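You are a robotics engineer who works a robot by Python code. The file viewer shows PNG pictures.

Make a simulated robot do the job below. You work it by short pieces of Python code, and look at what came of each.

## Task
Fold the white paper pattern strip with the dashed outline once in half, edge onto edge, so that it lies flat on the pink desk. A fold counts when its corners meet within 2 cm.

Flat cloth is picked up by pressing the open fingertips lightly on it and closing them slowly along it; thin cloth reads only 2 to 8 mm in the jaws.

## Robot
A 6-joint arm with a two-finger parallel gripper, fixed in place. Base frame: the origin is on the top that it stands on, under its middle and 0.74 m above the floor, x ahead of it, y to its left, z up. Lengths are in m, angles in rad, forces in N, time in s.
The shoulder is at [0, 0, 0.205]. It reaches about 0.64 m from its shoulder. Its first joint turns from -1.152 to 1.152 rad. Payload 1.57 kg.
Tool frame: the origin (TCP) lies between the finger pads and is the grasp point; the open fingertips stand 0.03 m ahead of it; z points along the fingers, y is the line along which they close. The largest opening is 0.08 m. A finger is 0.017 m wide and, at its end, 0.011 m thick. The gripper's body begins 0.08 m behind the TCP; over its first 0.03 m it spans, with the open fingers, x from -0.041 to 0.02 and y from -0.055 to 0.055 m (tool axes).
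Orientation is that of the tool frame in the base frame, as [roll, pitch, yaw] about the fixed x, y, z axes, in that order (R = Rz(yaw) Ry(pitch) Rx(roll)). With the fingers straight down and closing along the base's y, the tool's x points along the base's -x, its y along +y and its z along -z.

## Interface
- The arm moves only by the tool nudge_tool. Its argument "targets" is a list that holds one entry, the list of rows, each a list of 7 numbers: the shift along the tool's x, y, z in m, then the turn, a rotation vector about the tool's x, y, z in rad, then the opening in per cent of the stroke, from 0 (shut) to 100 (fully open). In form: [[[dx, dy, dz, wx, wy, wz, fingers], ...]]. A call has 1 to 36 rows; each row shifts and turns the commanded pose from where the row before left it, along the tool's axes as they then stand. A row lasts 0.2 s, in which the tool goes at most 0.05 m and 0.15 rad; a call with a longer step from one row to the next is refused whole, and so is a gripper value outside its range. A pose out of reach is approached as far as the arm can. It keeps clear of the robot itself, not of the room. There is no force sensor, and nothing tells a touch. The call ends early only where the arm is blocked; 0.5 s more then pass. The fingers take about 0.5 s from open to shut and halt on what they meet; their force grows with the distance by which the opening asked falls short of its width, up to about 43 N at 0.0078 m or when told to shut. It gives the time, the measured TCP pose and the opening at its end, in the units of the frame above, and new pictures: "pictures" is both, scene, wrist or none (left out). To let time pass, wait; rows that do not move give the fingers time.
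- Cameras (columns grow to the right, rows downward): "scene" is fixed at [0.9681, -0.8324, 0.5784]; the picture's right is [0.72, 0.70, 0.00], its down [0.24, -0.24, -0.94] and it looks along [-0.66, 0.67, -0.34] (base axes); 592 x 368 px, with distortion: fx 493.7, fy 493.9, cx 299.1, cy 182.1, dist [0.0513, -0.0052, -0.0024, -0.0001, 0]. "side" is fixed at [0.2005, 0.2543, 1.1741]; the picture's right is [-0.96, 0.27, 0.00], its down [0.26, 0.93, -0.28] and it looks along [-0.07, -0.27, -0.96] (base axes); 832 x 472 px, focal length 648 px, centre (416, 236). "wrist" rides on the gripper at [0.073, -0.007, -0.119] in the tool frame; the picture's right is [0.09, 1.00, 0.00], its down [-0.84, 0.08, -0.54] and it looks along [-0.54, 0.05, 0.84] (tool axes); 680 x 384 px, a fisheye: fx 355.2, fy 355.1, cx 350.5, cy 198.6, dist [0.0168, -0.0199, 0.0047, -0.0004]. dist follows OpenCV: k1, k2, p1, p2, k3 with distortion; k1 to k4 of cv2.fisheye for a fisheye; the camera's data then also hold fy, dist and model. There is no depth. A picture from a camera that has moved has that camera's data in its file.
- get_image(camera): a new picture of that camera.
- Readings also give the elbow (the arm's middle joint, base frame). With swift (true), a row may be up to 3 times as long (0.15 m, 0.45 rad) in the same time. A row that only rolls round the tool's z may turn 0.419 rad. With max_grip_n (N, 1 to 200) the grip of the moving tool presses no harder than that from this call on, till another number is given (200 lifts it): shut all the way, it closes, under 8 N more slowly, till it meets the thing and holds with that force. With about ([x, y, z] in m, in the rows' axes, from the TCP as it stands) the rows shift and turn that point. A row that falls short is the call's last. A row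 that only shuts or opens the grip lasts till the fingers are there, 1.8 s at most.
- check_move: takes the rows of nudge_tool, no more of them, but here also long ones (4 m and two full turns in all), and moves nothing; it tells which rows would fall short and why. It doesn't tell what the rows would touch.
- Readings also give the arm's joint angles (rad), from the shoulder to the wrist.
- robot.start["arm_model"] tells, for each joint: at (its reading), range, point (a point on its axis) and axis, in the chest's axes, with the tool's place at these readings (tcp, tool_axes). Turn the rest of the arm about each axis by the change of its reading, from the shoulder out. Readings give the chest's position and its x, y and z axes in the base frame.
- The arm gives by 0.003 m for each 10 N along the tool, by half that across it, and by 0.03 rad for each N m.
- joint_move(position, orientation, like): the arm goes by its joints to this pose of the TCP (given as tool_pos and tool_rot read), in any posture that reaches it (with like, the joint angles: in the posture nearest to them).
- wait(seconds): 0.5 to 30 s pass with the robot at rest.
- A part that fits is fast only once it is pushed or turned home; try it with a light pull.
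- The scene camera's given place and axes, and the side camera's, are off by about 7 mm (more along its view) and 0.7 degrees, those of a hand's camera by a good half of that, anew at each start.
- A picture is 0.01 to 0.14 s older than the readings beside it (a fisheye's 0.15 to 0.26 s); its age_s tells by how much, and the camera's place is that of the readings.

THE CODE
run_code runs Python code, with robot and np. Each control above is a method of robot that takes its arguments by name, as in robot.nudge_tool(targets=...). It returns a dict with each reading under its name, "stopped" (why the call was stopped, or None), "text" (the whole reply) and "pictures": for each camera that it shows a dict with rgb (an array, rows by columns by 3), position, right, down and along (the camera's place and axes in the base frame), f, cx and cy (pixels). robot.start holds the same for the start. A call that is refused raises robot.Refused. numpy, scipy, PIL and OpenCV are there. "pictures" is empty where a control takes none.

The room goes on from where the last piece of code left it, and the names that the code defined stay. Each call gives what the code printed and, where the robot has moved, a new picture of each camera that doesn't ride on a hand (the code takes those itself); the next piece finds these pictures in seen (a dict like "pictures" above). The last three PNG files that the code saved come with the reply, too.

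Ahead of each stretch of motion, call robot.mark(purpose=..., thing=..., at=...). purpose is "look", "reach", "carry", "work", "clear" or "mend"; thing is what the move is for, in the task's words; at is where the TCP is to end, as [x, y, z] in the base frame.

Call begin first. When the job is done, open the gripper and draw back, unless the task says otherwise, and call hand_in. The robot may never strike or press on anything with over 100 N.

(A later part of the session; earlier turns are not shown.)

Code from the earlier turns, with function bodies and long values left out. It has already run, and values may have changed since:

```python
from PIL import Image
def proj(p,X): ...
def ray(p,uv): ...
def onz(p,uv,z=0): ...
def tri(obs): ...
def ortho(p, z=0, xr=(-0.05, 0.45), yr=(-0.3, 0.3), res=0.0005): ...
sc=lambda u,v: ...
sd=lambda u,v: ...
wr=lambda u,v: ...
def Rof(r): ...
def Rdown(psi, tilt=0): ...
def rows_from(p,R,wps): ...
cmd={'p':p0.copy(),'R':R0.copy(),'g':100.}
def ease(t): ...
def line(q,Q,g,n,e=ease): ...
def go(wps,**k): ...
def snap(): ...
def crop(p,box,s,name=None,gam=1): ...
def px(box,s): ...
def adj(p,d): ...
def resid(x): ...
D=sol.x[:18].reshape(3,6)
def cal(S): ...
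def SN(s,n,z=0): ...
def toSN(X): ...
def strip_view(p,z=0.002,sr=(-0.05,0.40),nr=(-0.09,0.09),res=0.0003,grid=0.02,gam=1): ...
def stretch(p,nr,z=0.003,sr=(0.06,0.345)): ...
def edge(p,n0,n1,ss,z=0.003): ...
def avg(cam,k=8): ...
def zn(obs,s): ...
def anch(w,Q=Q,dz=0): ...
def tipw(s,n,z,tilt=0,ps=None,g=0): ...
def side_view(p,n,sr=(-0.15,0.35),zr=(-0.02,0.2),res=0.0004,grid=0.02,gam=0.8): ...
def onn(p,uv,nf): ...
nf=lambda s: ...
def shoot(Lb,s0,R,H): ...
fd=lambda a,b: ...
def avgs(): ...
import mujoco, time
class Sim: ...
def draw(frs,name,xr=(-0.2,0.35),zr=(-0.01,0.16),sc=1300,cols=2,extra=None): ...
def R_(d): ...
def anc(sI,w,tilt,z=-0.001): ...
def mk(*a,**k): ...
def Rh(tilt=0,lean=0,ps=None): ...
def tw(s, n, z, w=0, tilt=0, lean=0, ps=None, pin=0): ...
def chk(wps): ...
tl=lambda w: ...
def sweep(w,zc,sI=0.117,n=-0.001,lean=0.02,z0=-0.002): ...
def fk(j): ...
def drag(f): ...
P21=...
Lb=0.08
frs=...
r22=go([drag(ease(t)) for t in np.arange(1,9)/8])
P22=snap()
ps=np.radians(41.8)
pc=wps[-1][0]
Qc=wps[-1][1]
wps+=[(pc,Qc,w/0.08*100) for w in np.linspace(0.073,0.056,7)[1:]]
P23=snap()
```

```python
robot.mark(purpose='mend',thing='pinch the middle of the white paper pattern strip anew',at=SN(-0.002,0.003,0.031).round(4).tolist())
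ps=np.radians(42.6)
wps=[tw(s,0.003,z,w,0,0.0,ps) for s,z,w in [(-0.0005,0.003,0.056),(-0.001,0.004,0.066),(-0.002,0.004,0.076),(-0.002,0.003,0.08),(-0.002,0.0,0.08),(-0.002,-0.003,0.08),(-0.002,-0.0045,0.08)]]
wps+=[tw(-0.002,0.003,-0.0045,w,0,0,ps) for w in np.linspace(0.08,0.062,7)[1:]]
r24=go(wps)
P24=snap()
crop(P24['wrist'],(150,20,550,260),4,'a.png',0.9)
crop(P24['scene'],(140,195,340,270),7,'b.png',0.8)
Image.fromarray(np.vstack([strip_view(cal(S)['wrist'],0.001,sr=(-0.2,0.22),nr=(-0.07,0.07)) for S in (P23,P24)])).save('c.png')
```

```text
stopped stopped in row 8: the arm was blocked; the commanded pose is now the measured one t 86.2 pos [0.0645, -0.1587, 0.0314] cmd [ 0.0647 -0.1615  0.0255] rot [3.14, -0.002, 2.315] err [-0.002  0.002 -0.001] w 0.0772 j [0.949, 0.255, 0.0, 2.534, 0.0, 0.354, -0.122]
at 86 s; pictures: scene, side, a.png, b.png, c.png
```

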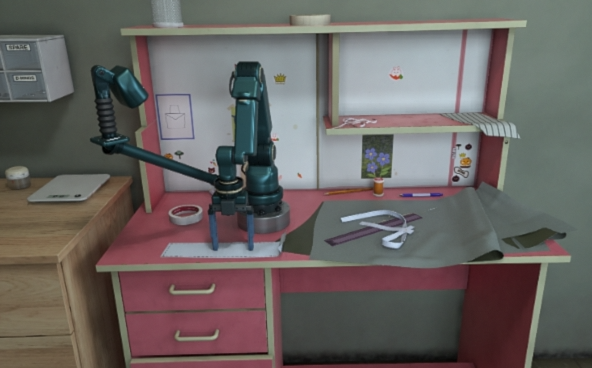

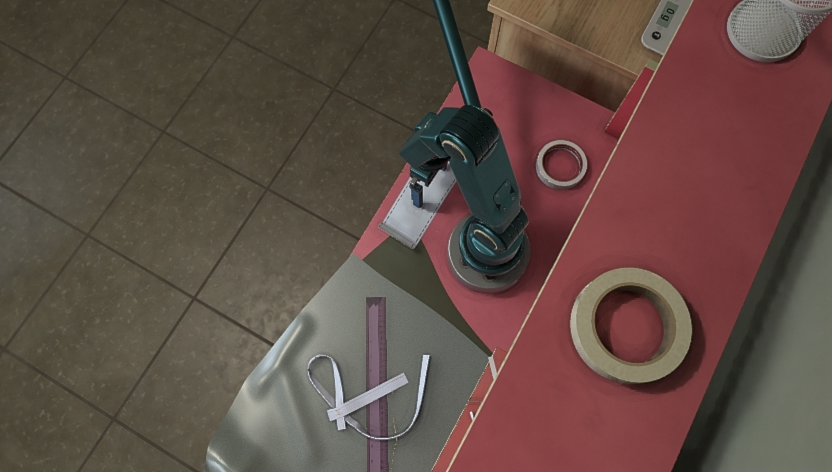

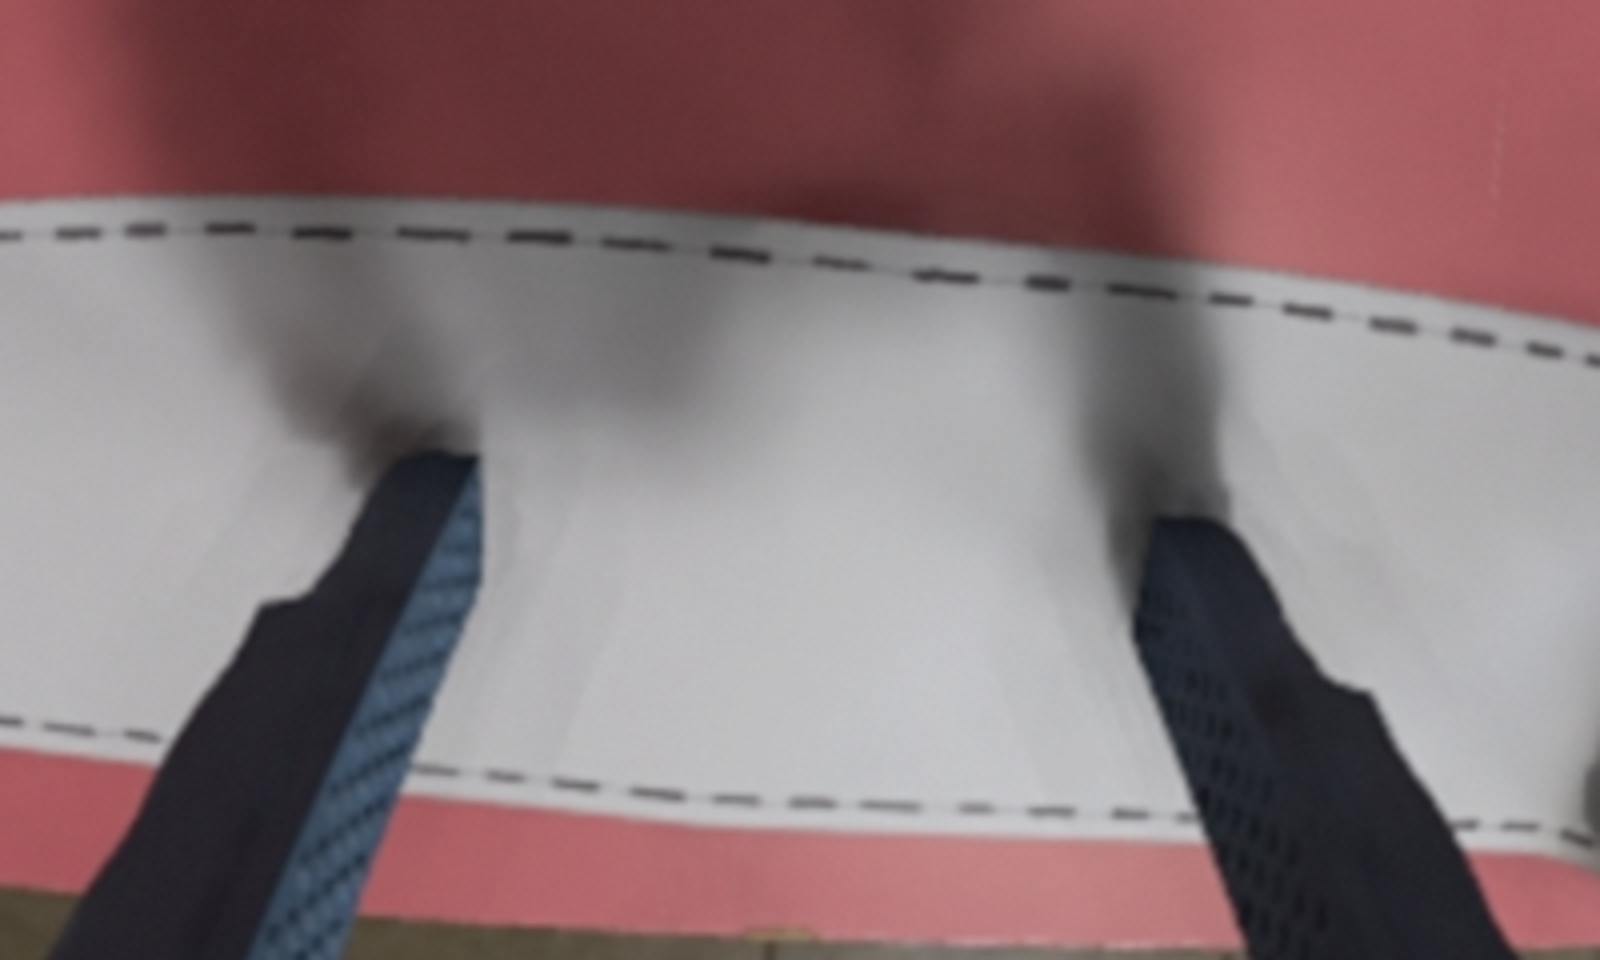

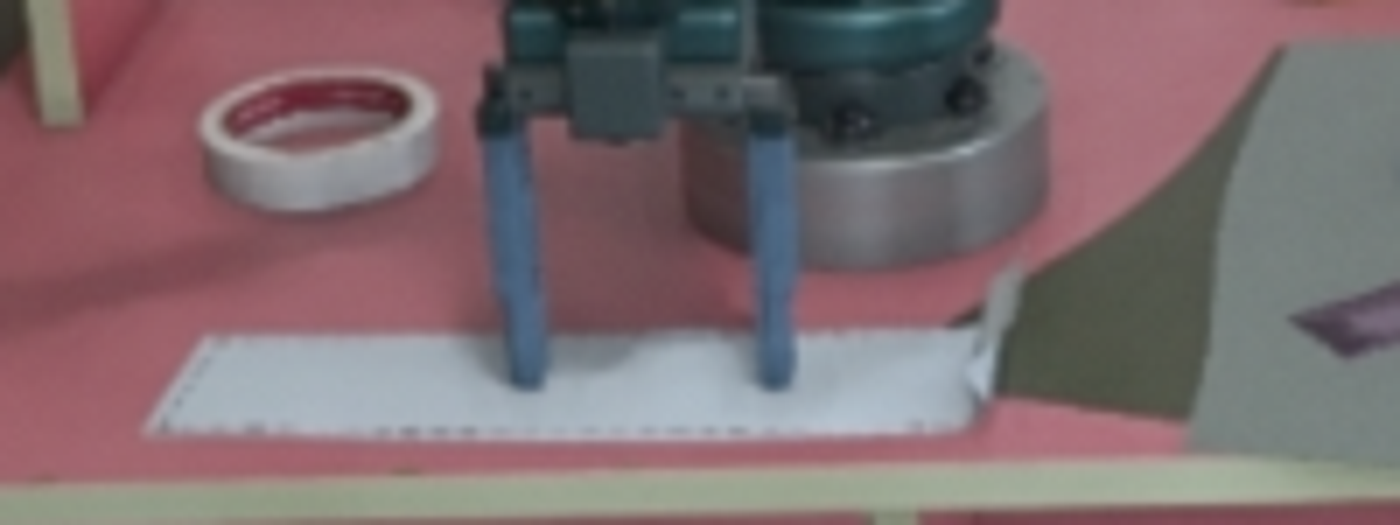

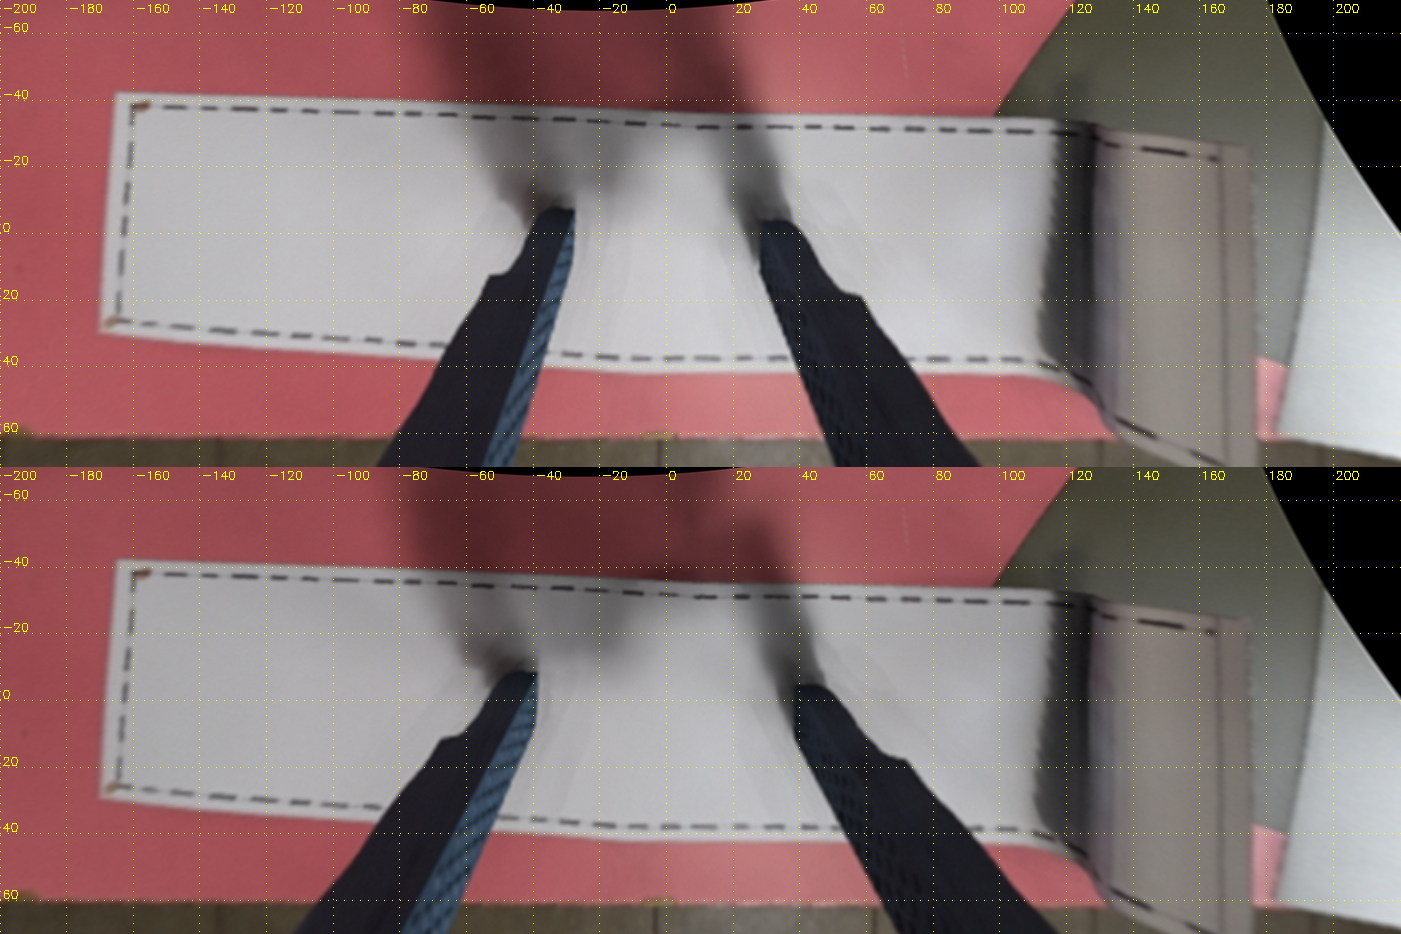

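```python
pm,Rm=fk(r24['joint angles'])
cmd['p']=np.array(r24['tool_pos'])*0.5+0.5*pm;cmd['R']=Rof(r24);cmd['g']=96.5
s0,n0,z0=toSN(cmd['p']);print(s0,n0,z0)
robot.mark(purpose='work',thing='fold the white paper pattern strip at its middle',at=SN(s0,0.034,0.031).round(4).tolist())
zt=z0-0.03-0.0027
wps=[tw(s0,n0,zt+0.001,0.0772,0,0,ps),tw(s0,n0+0.0015,zt,0.0772,0,0,ps)]
wps+=[tw(s0,n0+0.0015+0.005*(i+1),zt+(0.0003 if i==5 else 0),0.0772-0.0033*(i+1),0,0,ps) for i in range(6)]
r25=go(wps)
P25=snap()
crop(P25['wrist'],(150,20,550,260),4,'a.png',0.9)
crop(P25['scene'],(140,195,340,270),7,'b.png',0.8)
Image.fromarray(np.vstack([strip_view(cal(S)['wrist'],0.001,sr=(-0.2,0.22),nr=(-0.05,0.09)) for S in (P24,P25)])).save('c.png')
```

```text
-0.000516416953424013 0.0016680681484135243 0.0313567266652315
stopped stopped in row 6: the arm was blocked; the commanded pose is now the measured one t 88.0 pos [0.0714, -0.1667, 0.0306] cmd [ 0.0871 -0.1818  0.029 ] rot [3.14, -0.002, 2.315] err [-0.002  0.002 -0.001] w 0.0633 j [0.942, 0.279, 0.0, 2.489, 0.0, 0.377, -0.113]
at 89 s; pictures: scene, side, a.png, b.png, c.png
```

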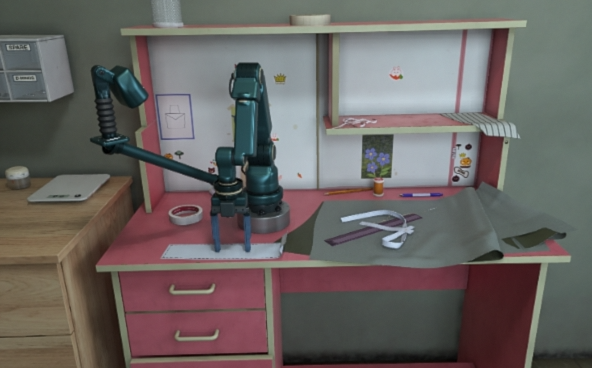

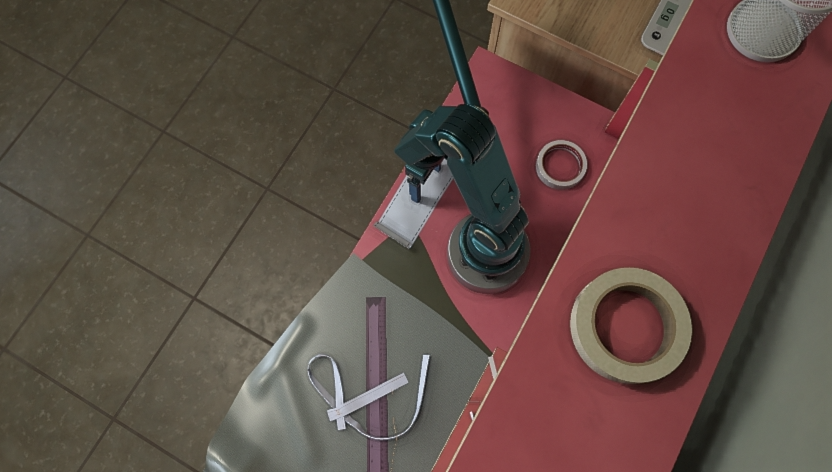

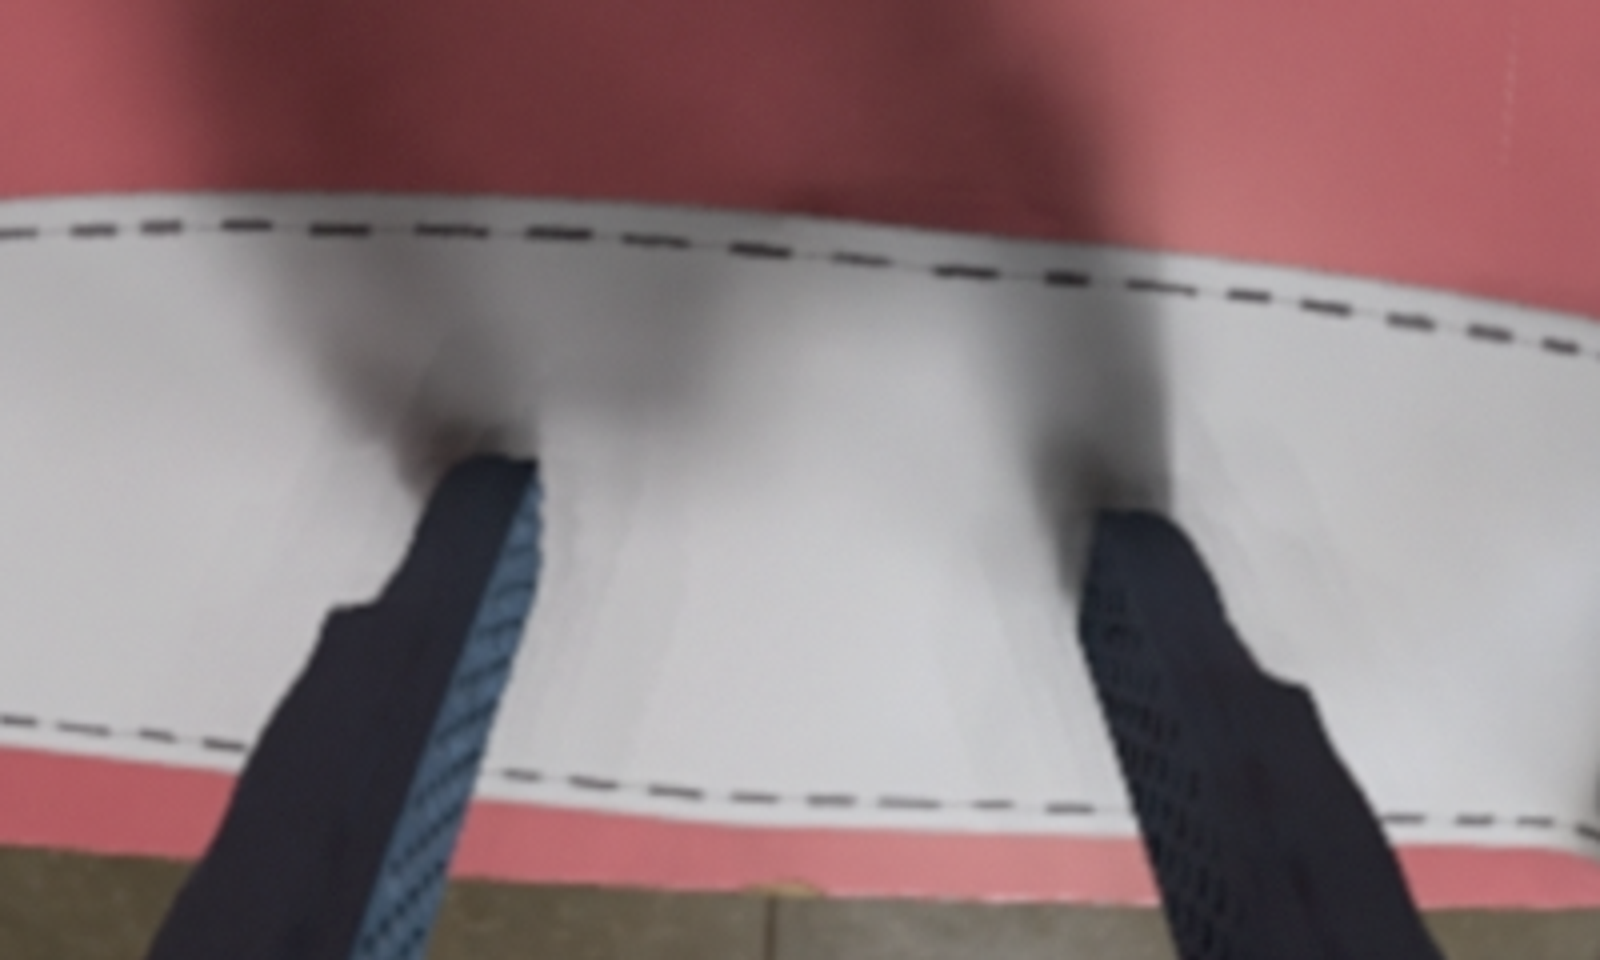

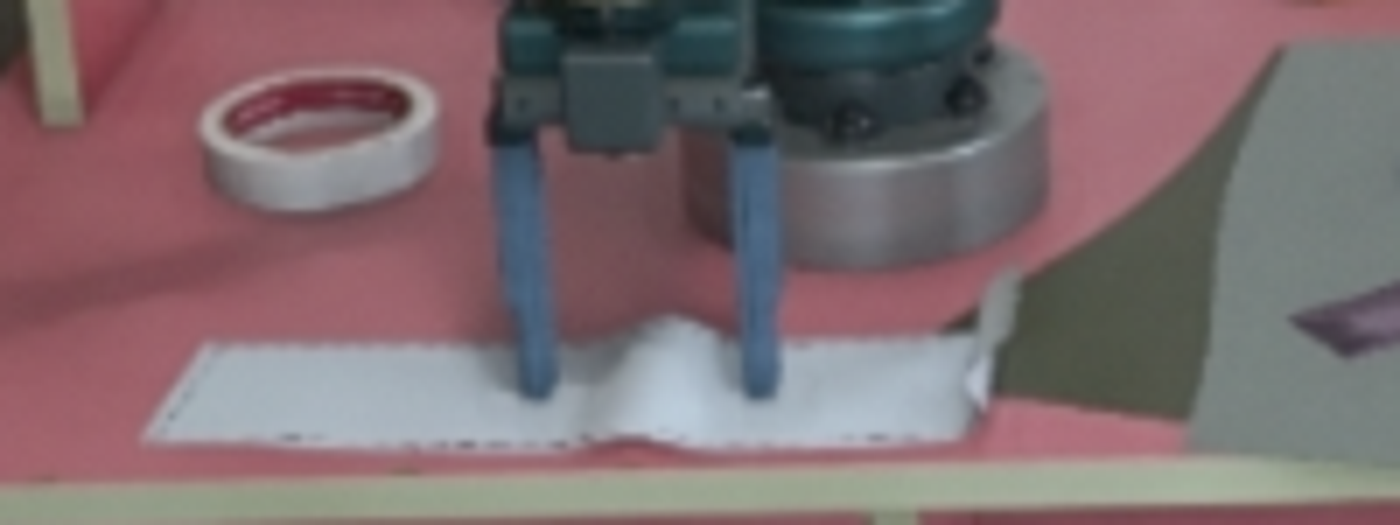

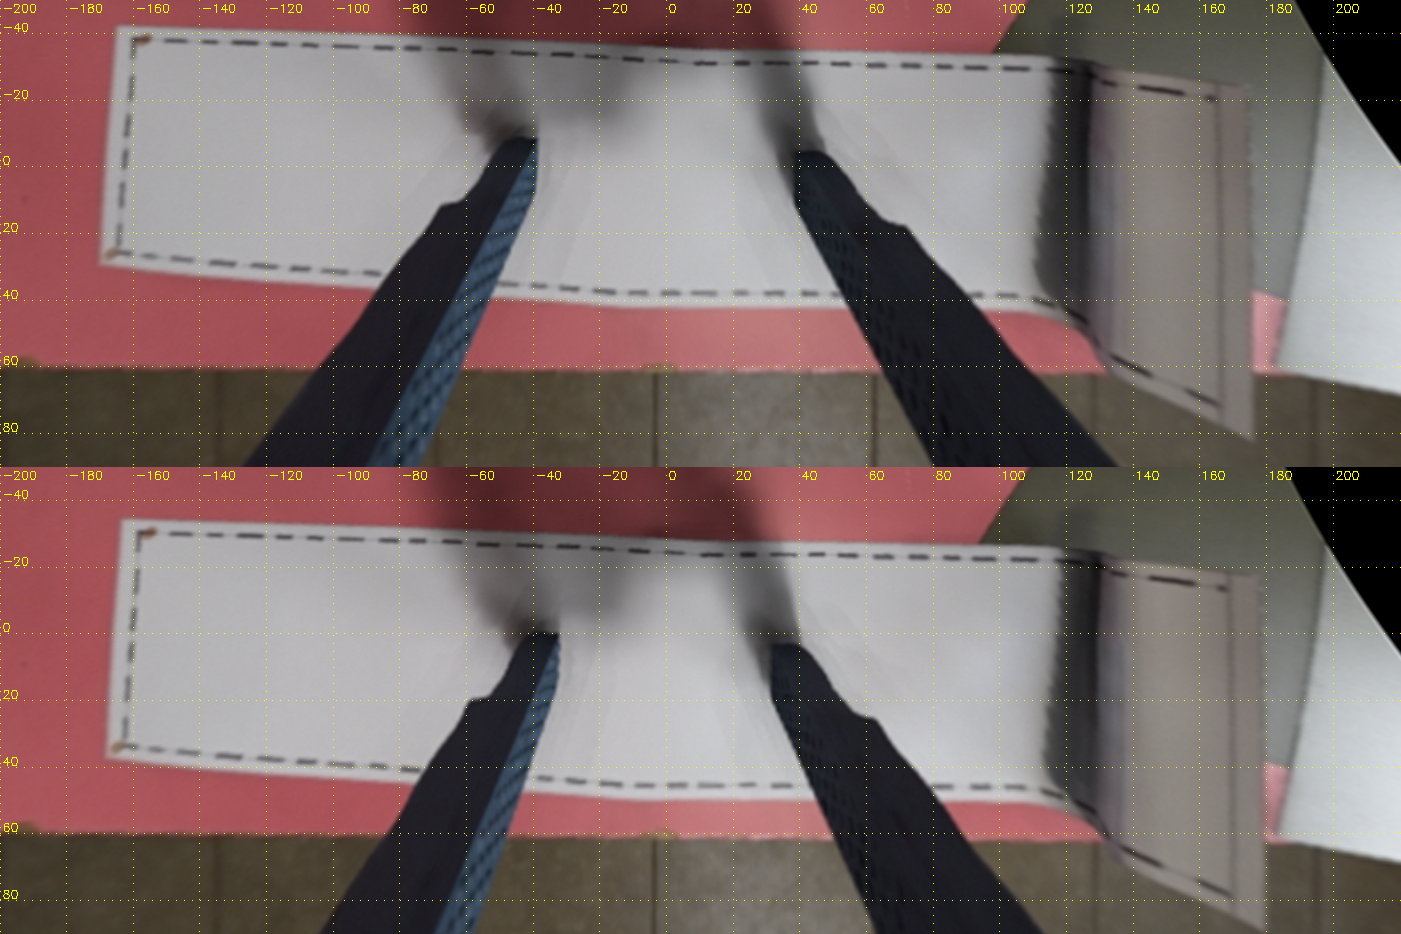

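```python
pm,Rm=fk(r25['joint angles'])
cmd['p']=np.array(r25['tool_pos'])*0.3+0.7*pm;cmd['R']=Rof(r25);cmd['g']=80
s0,n0,z0=toSN(cmd['p']);print(s0,n0,z0)
robot.mark(purpose='mend',thing='pinch the middle of the white paper pattern strip anew',at=SN(-0.004,0.04,0.031).round(4).tolist())
zc=z0-0.03;zt=zc-0.0019;s1_=s0-0.0035
wps=[tw(s0,n0,zc+0.003,0.0635,0,0,ps),tw(s0-0.001,n0,zc+0.004,0.072,0,0,ps),tw(s1_,n0,zc+0.003,0.08,0,0,ps),tw(s1_,n0,zc,0.08,0,0,ps),tw(s1_,n0,zt,0.08,0,0,ps),tw(s1_,n0+0.002,zt,0.08,0,0,ps)]
wps+=[tw(s1_,n0+0.002+0.0042*(i+1),zt,0.08-0.0032*(i+1),0,0,ps) for i in range(7)]
r26=go(wps,pictures='both')
time.sleep(0.5)
P26=snap()
crop(P26['wrist'],(150,20,550,260),4,'a.png',0.9)
crop(P26['scene'],(140,195,340,270),7,'b.png',0.8)
Image.fromarray(np.vstack([strip_view(cal(S)['wrist'],0.001,sr=(-0.2,0.22),nr=(-0.05,0.11)) for S in (P25,P26)])).save('c.png')
```

```text
-0.0009991962565319794 0.011217325136627928 0.03104625940037107
stopped None t 91.8 pos [0.0917, -0.1906, 0.031] cmd [ 0.091  -0.1913  0.0291] rot [-3.141, -0.009, 2.316] err [ 0.001  0.009 -0.002] w 0.0575 j [0.932, 0.367, 0.0, 2.321, -0.002, 0.463, -0.105]
at 92 s; pictures: scene, side, a.png, b.png, c.png
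```

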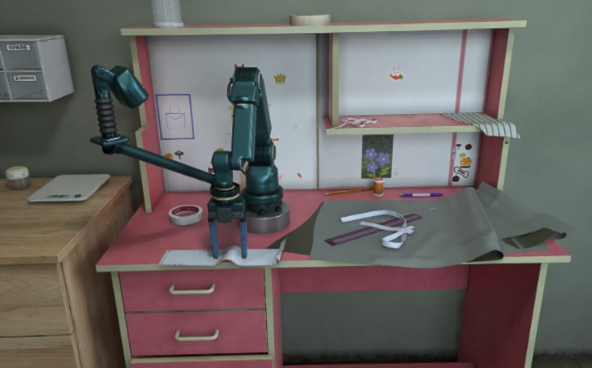

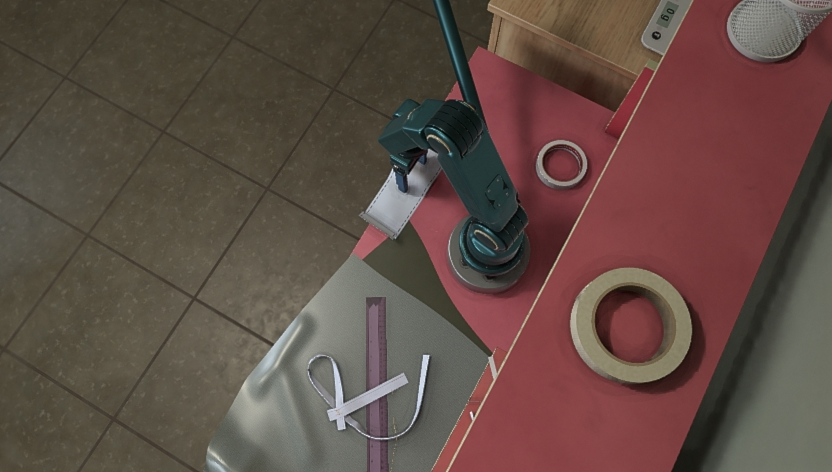

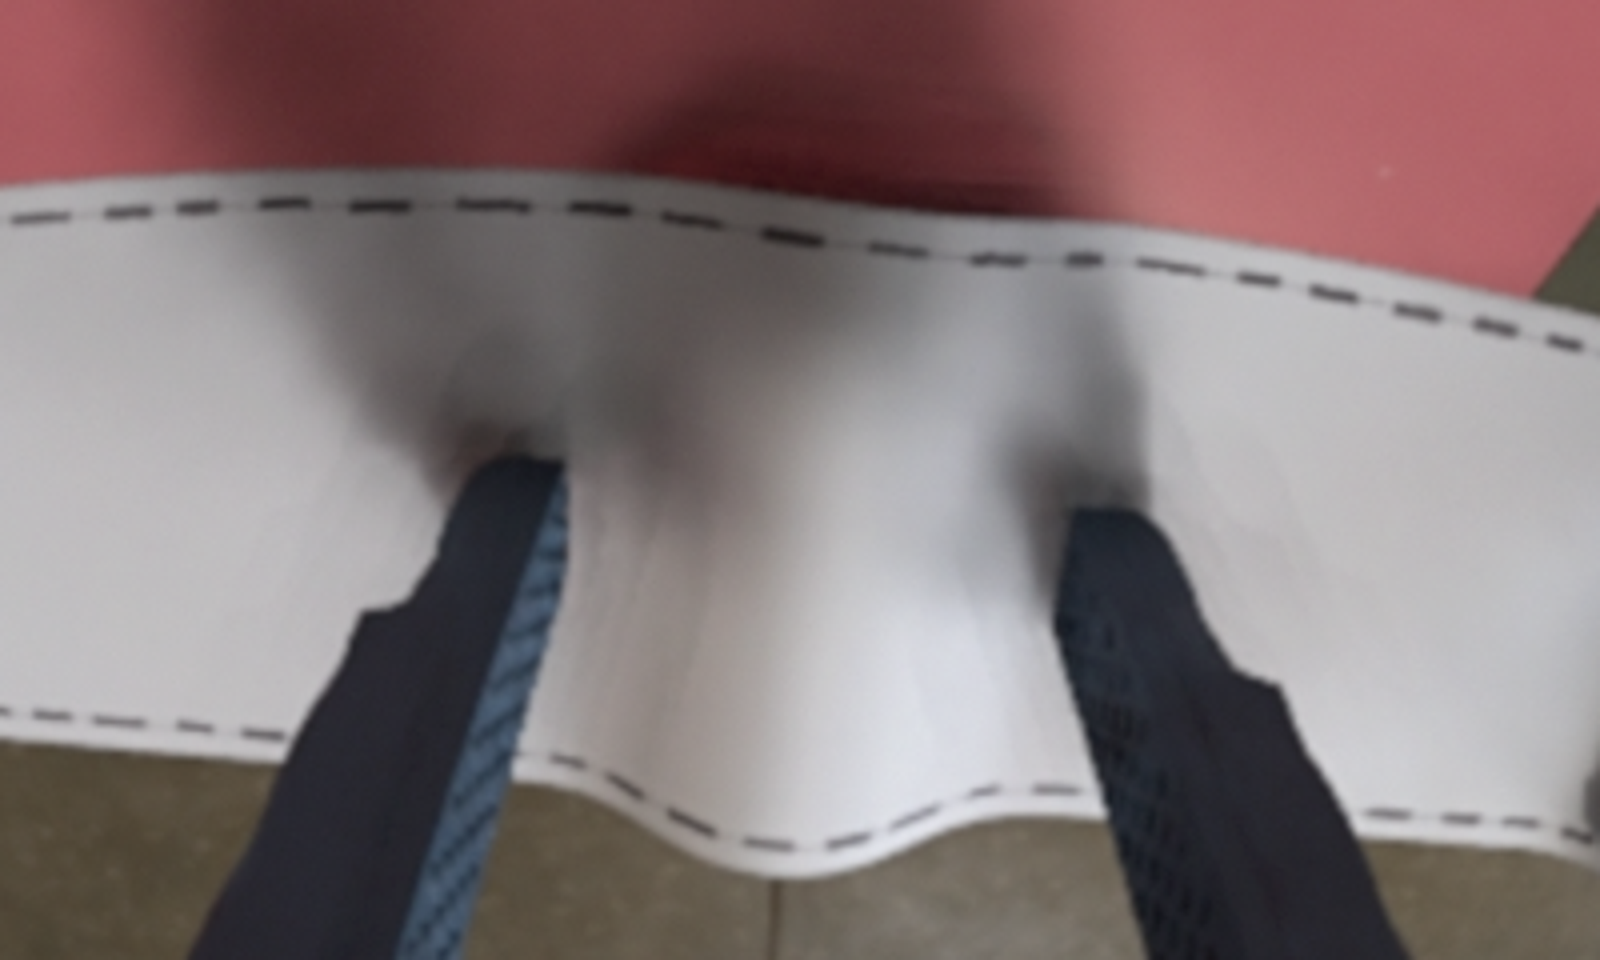

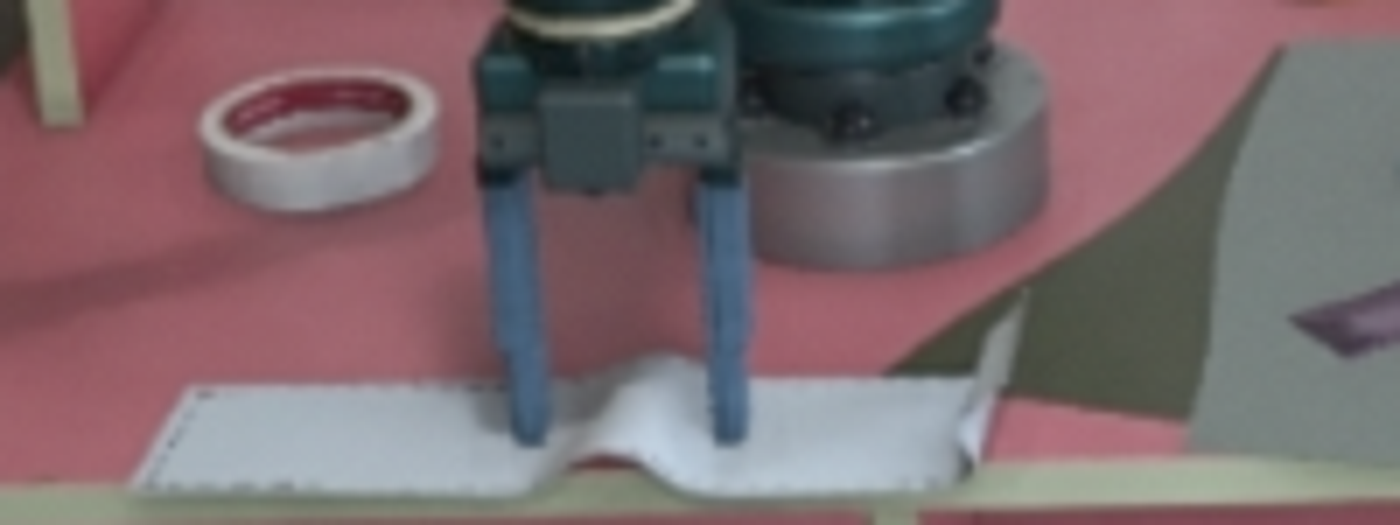

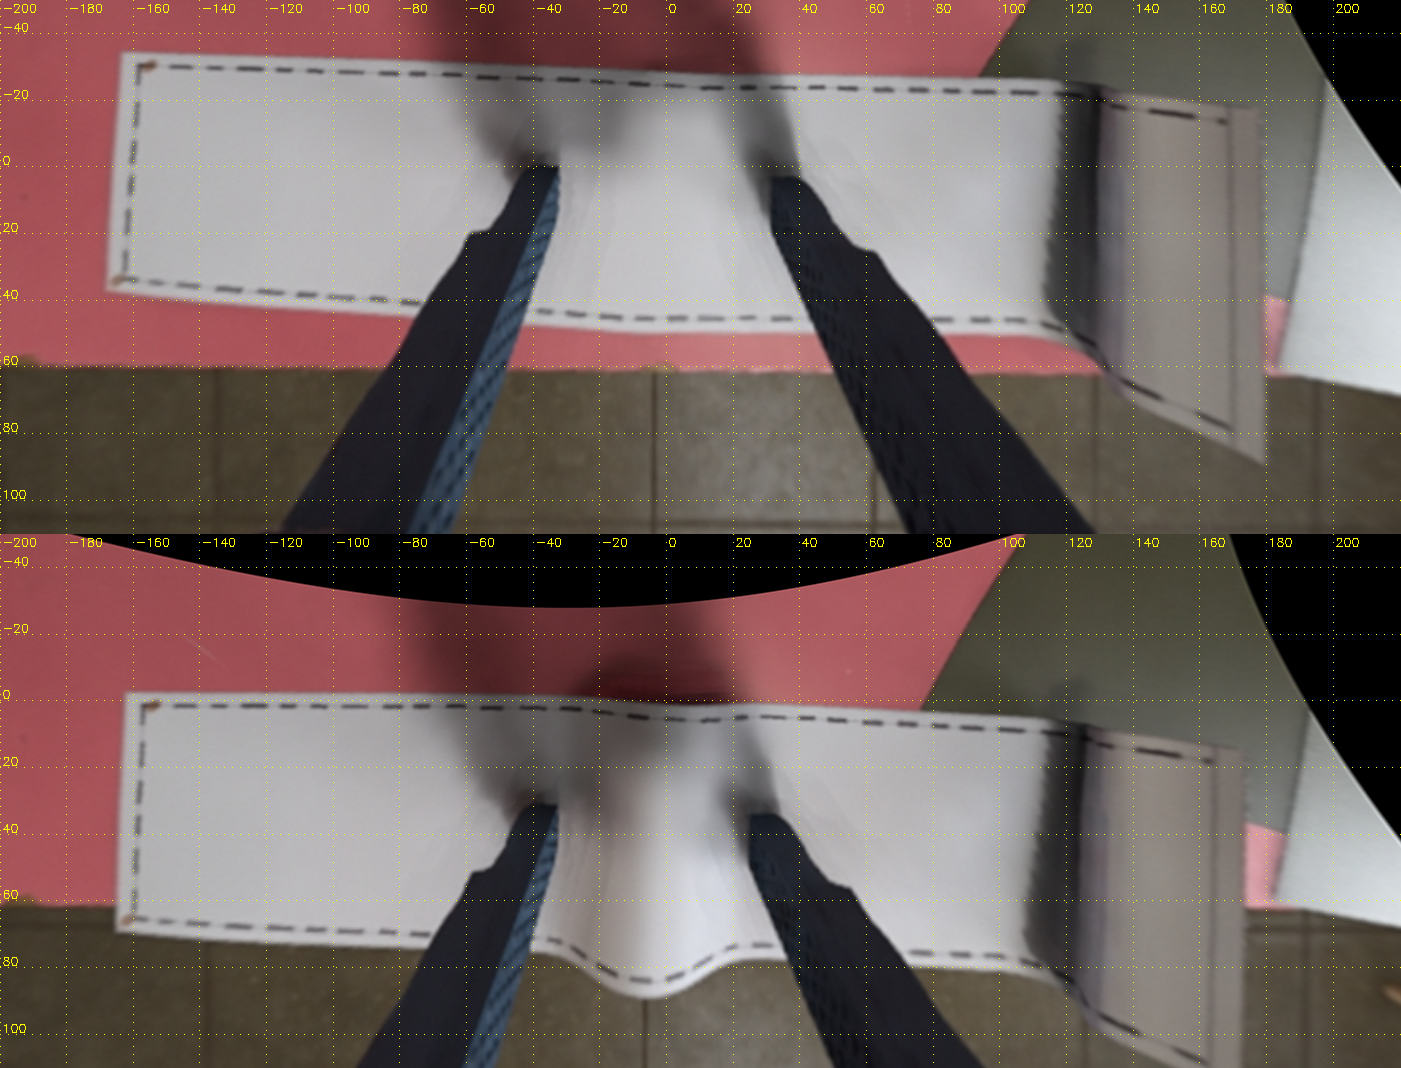

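```python
robot.mark(purpose='work',thing='fold the white paper pattern strip at its middle',at=SN(-0.004,0.02,0.031).round(4).tolist())
nc=toSN(cmd['p'])[1]
wps=[tw(s1_,nc-0.003,zt,0.0576,0,0,ps)]+[tw(s1_,nc-0.003-0.0048*(i+1),zt,0.0576-0.0032*(i+1),0,0,ps) for i in range(4)]
r27=go(wps)
P27=snap()
crop(P27['wrist'],(200,20,500,260),4,'a.png',0.9)
crop(P27['scene'],(140,195,340,270),7,'b.png',0.8)
Image.fromarray(np.vstack([strip_view(cal(S)['wrist'],0.001,sr=(-0.2,0.22),nr=(-0.05,0.11)) for S in (P26,P27)])).save('c.png')
```

```text
stopped None t 93.4 pos [0.0765, -0.1786, 0.0309] cmd [ 0.0753 -0.1756  0.0291] rot [-3.141, 0.001, 2.317] err [ 0.001 -0.001 -0.003] w 0.0449 j [0.951, 0.311, 0.0, 2.429, 0.0, 0.401, -0.126]
at 95 s; pictures: scene, side, a.png, b.png, c.png
```

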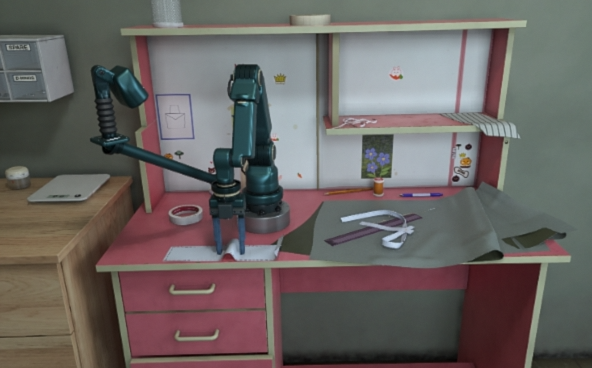

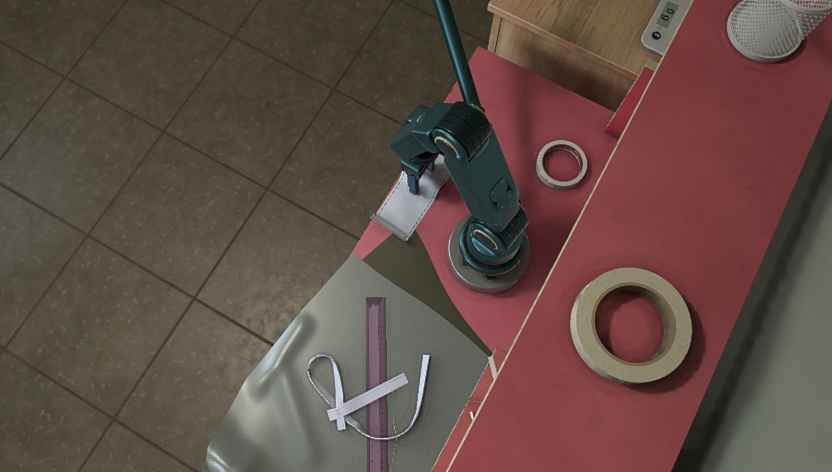

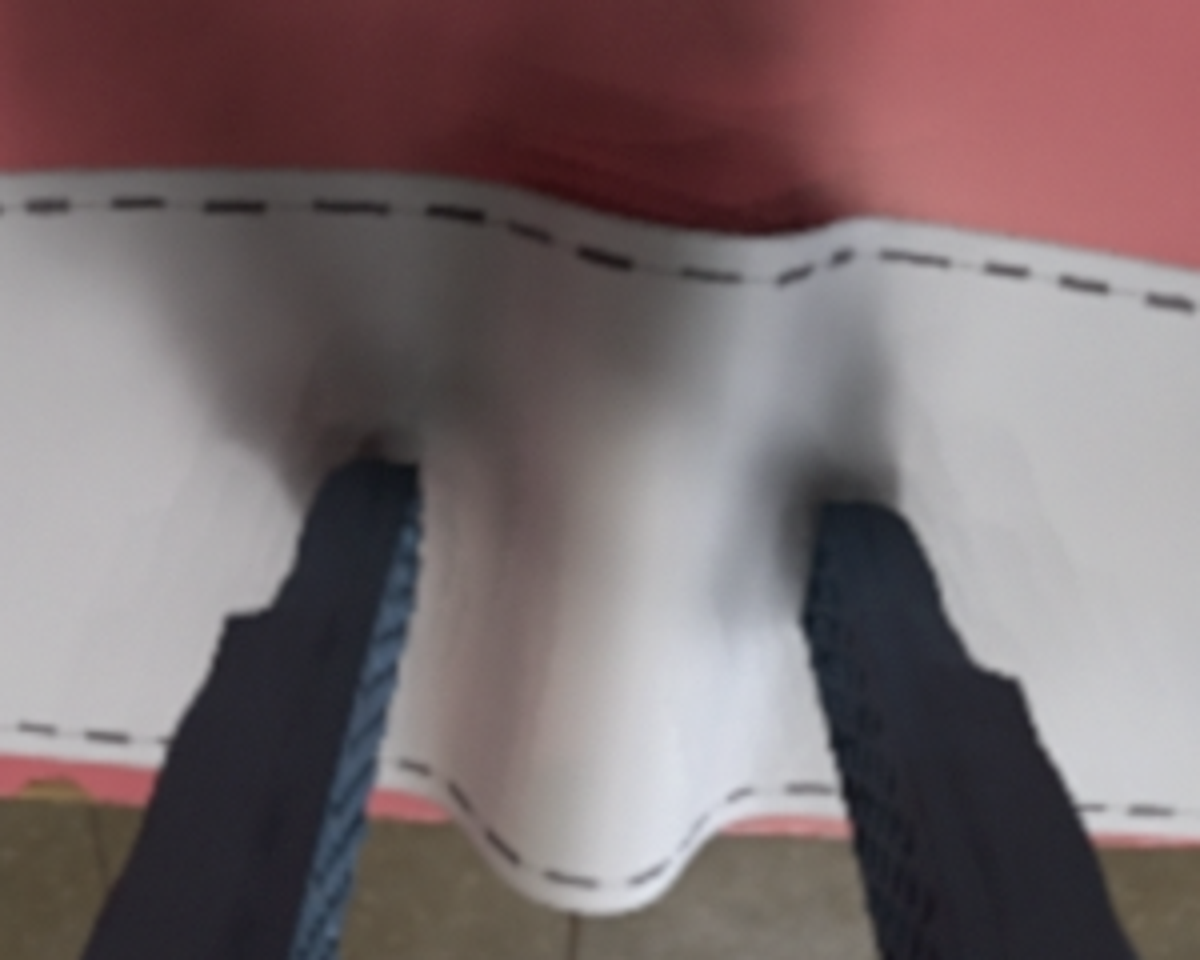

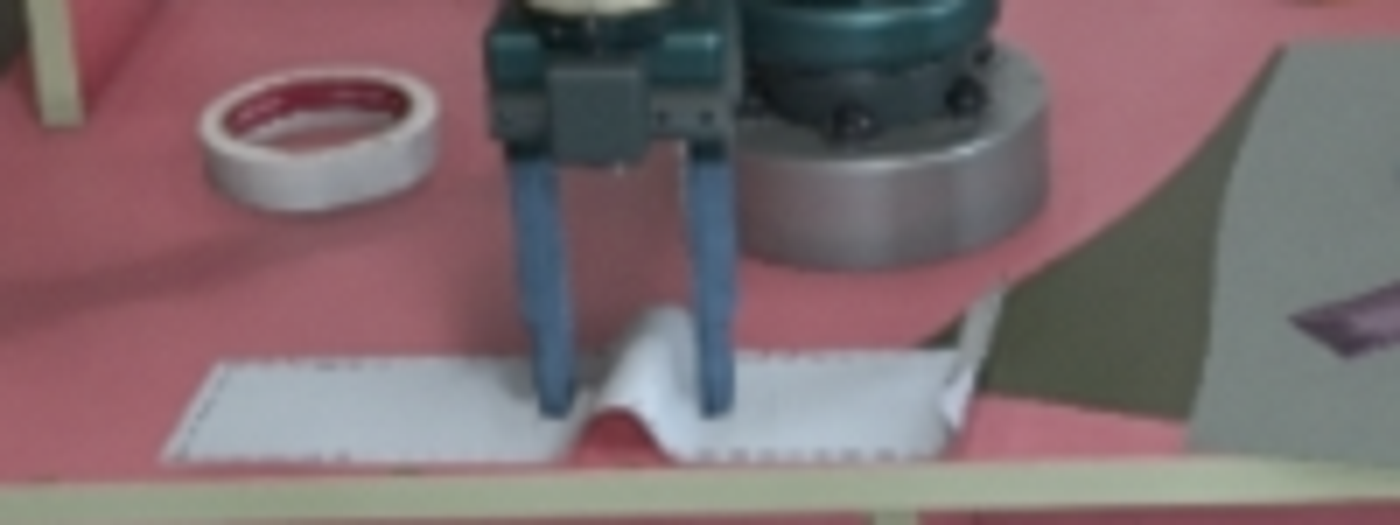

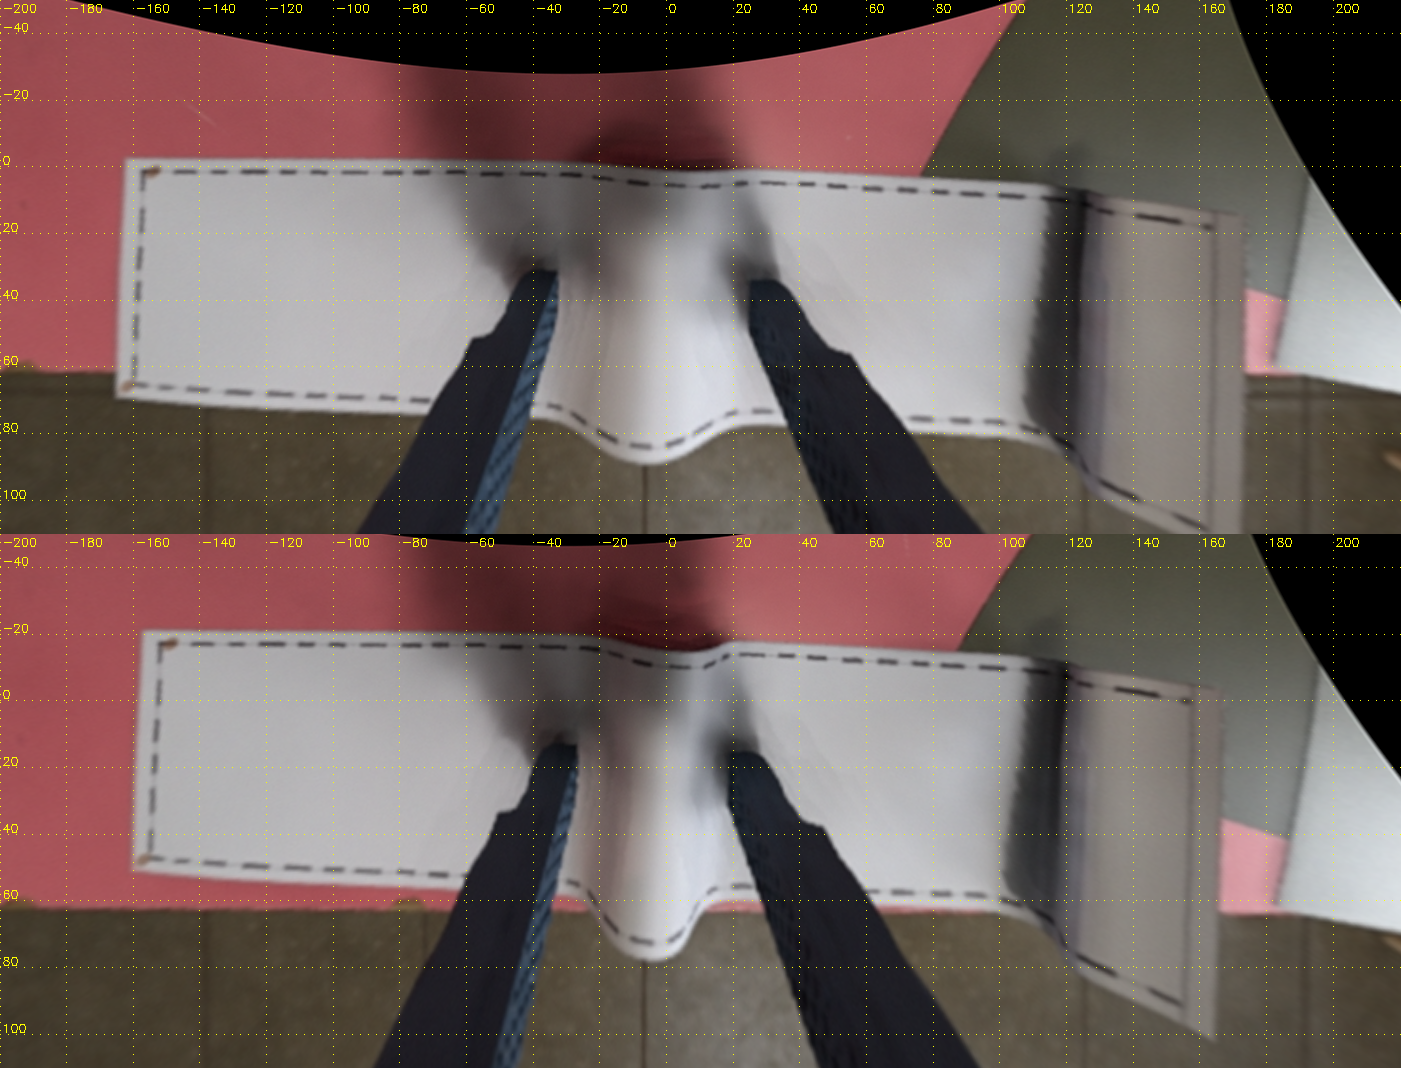

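```python
a=strip_view(cal(P25)['wrist'],0.001,sr=(-0.07,0.07),nr=(-0.035,0.055),res=0.00012,grid=0.01)
b=strip_view(adj(avg('wrist',3),D[2]),0.012,sr=(-0.07,0.07),nr=(-0.025,0.075),res=0.00012,grid=0.01)
Image.fromarray(a).save('a.png');Image.fromarray(b).save('b.png')
S27=adj(avg('scene',4),D[0])
Image.fromarray(np.vstack([side_view(S27,n,sr=(-0.07,0.07),zr=(-0.01,0.05),res=0.00012,grid=0.01) for n in (0.060,-0.018)])).save('c.png')
```

```text
at 95 s; pictures: a.png, b.png, c.png
```

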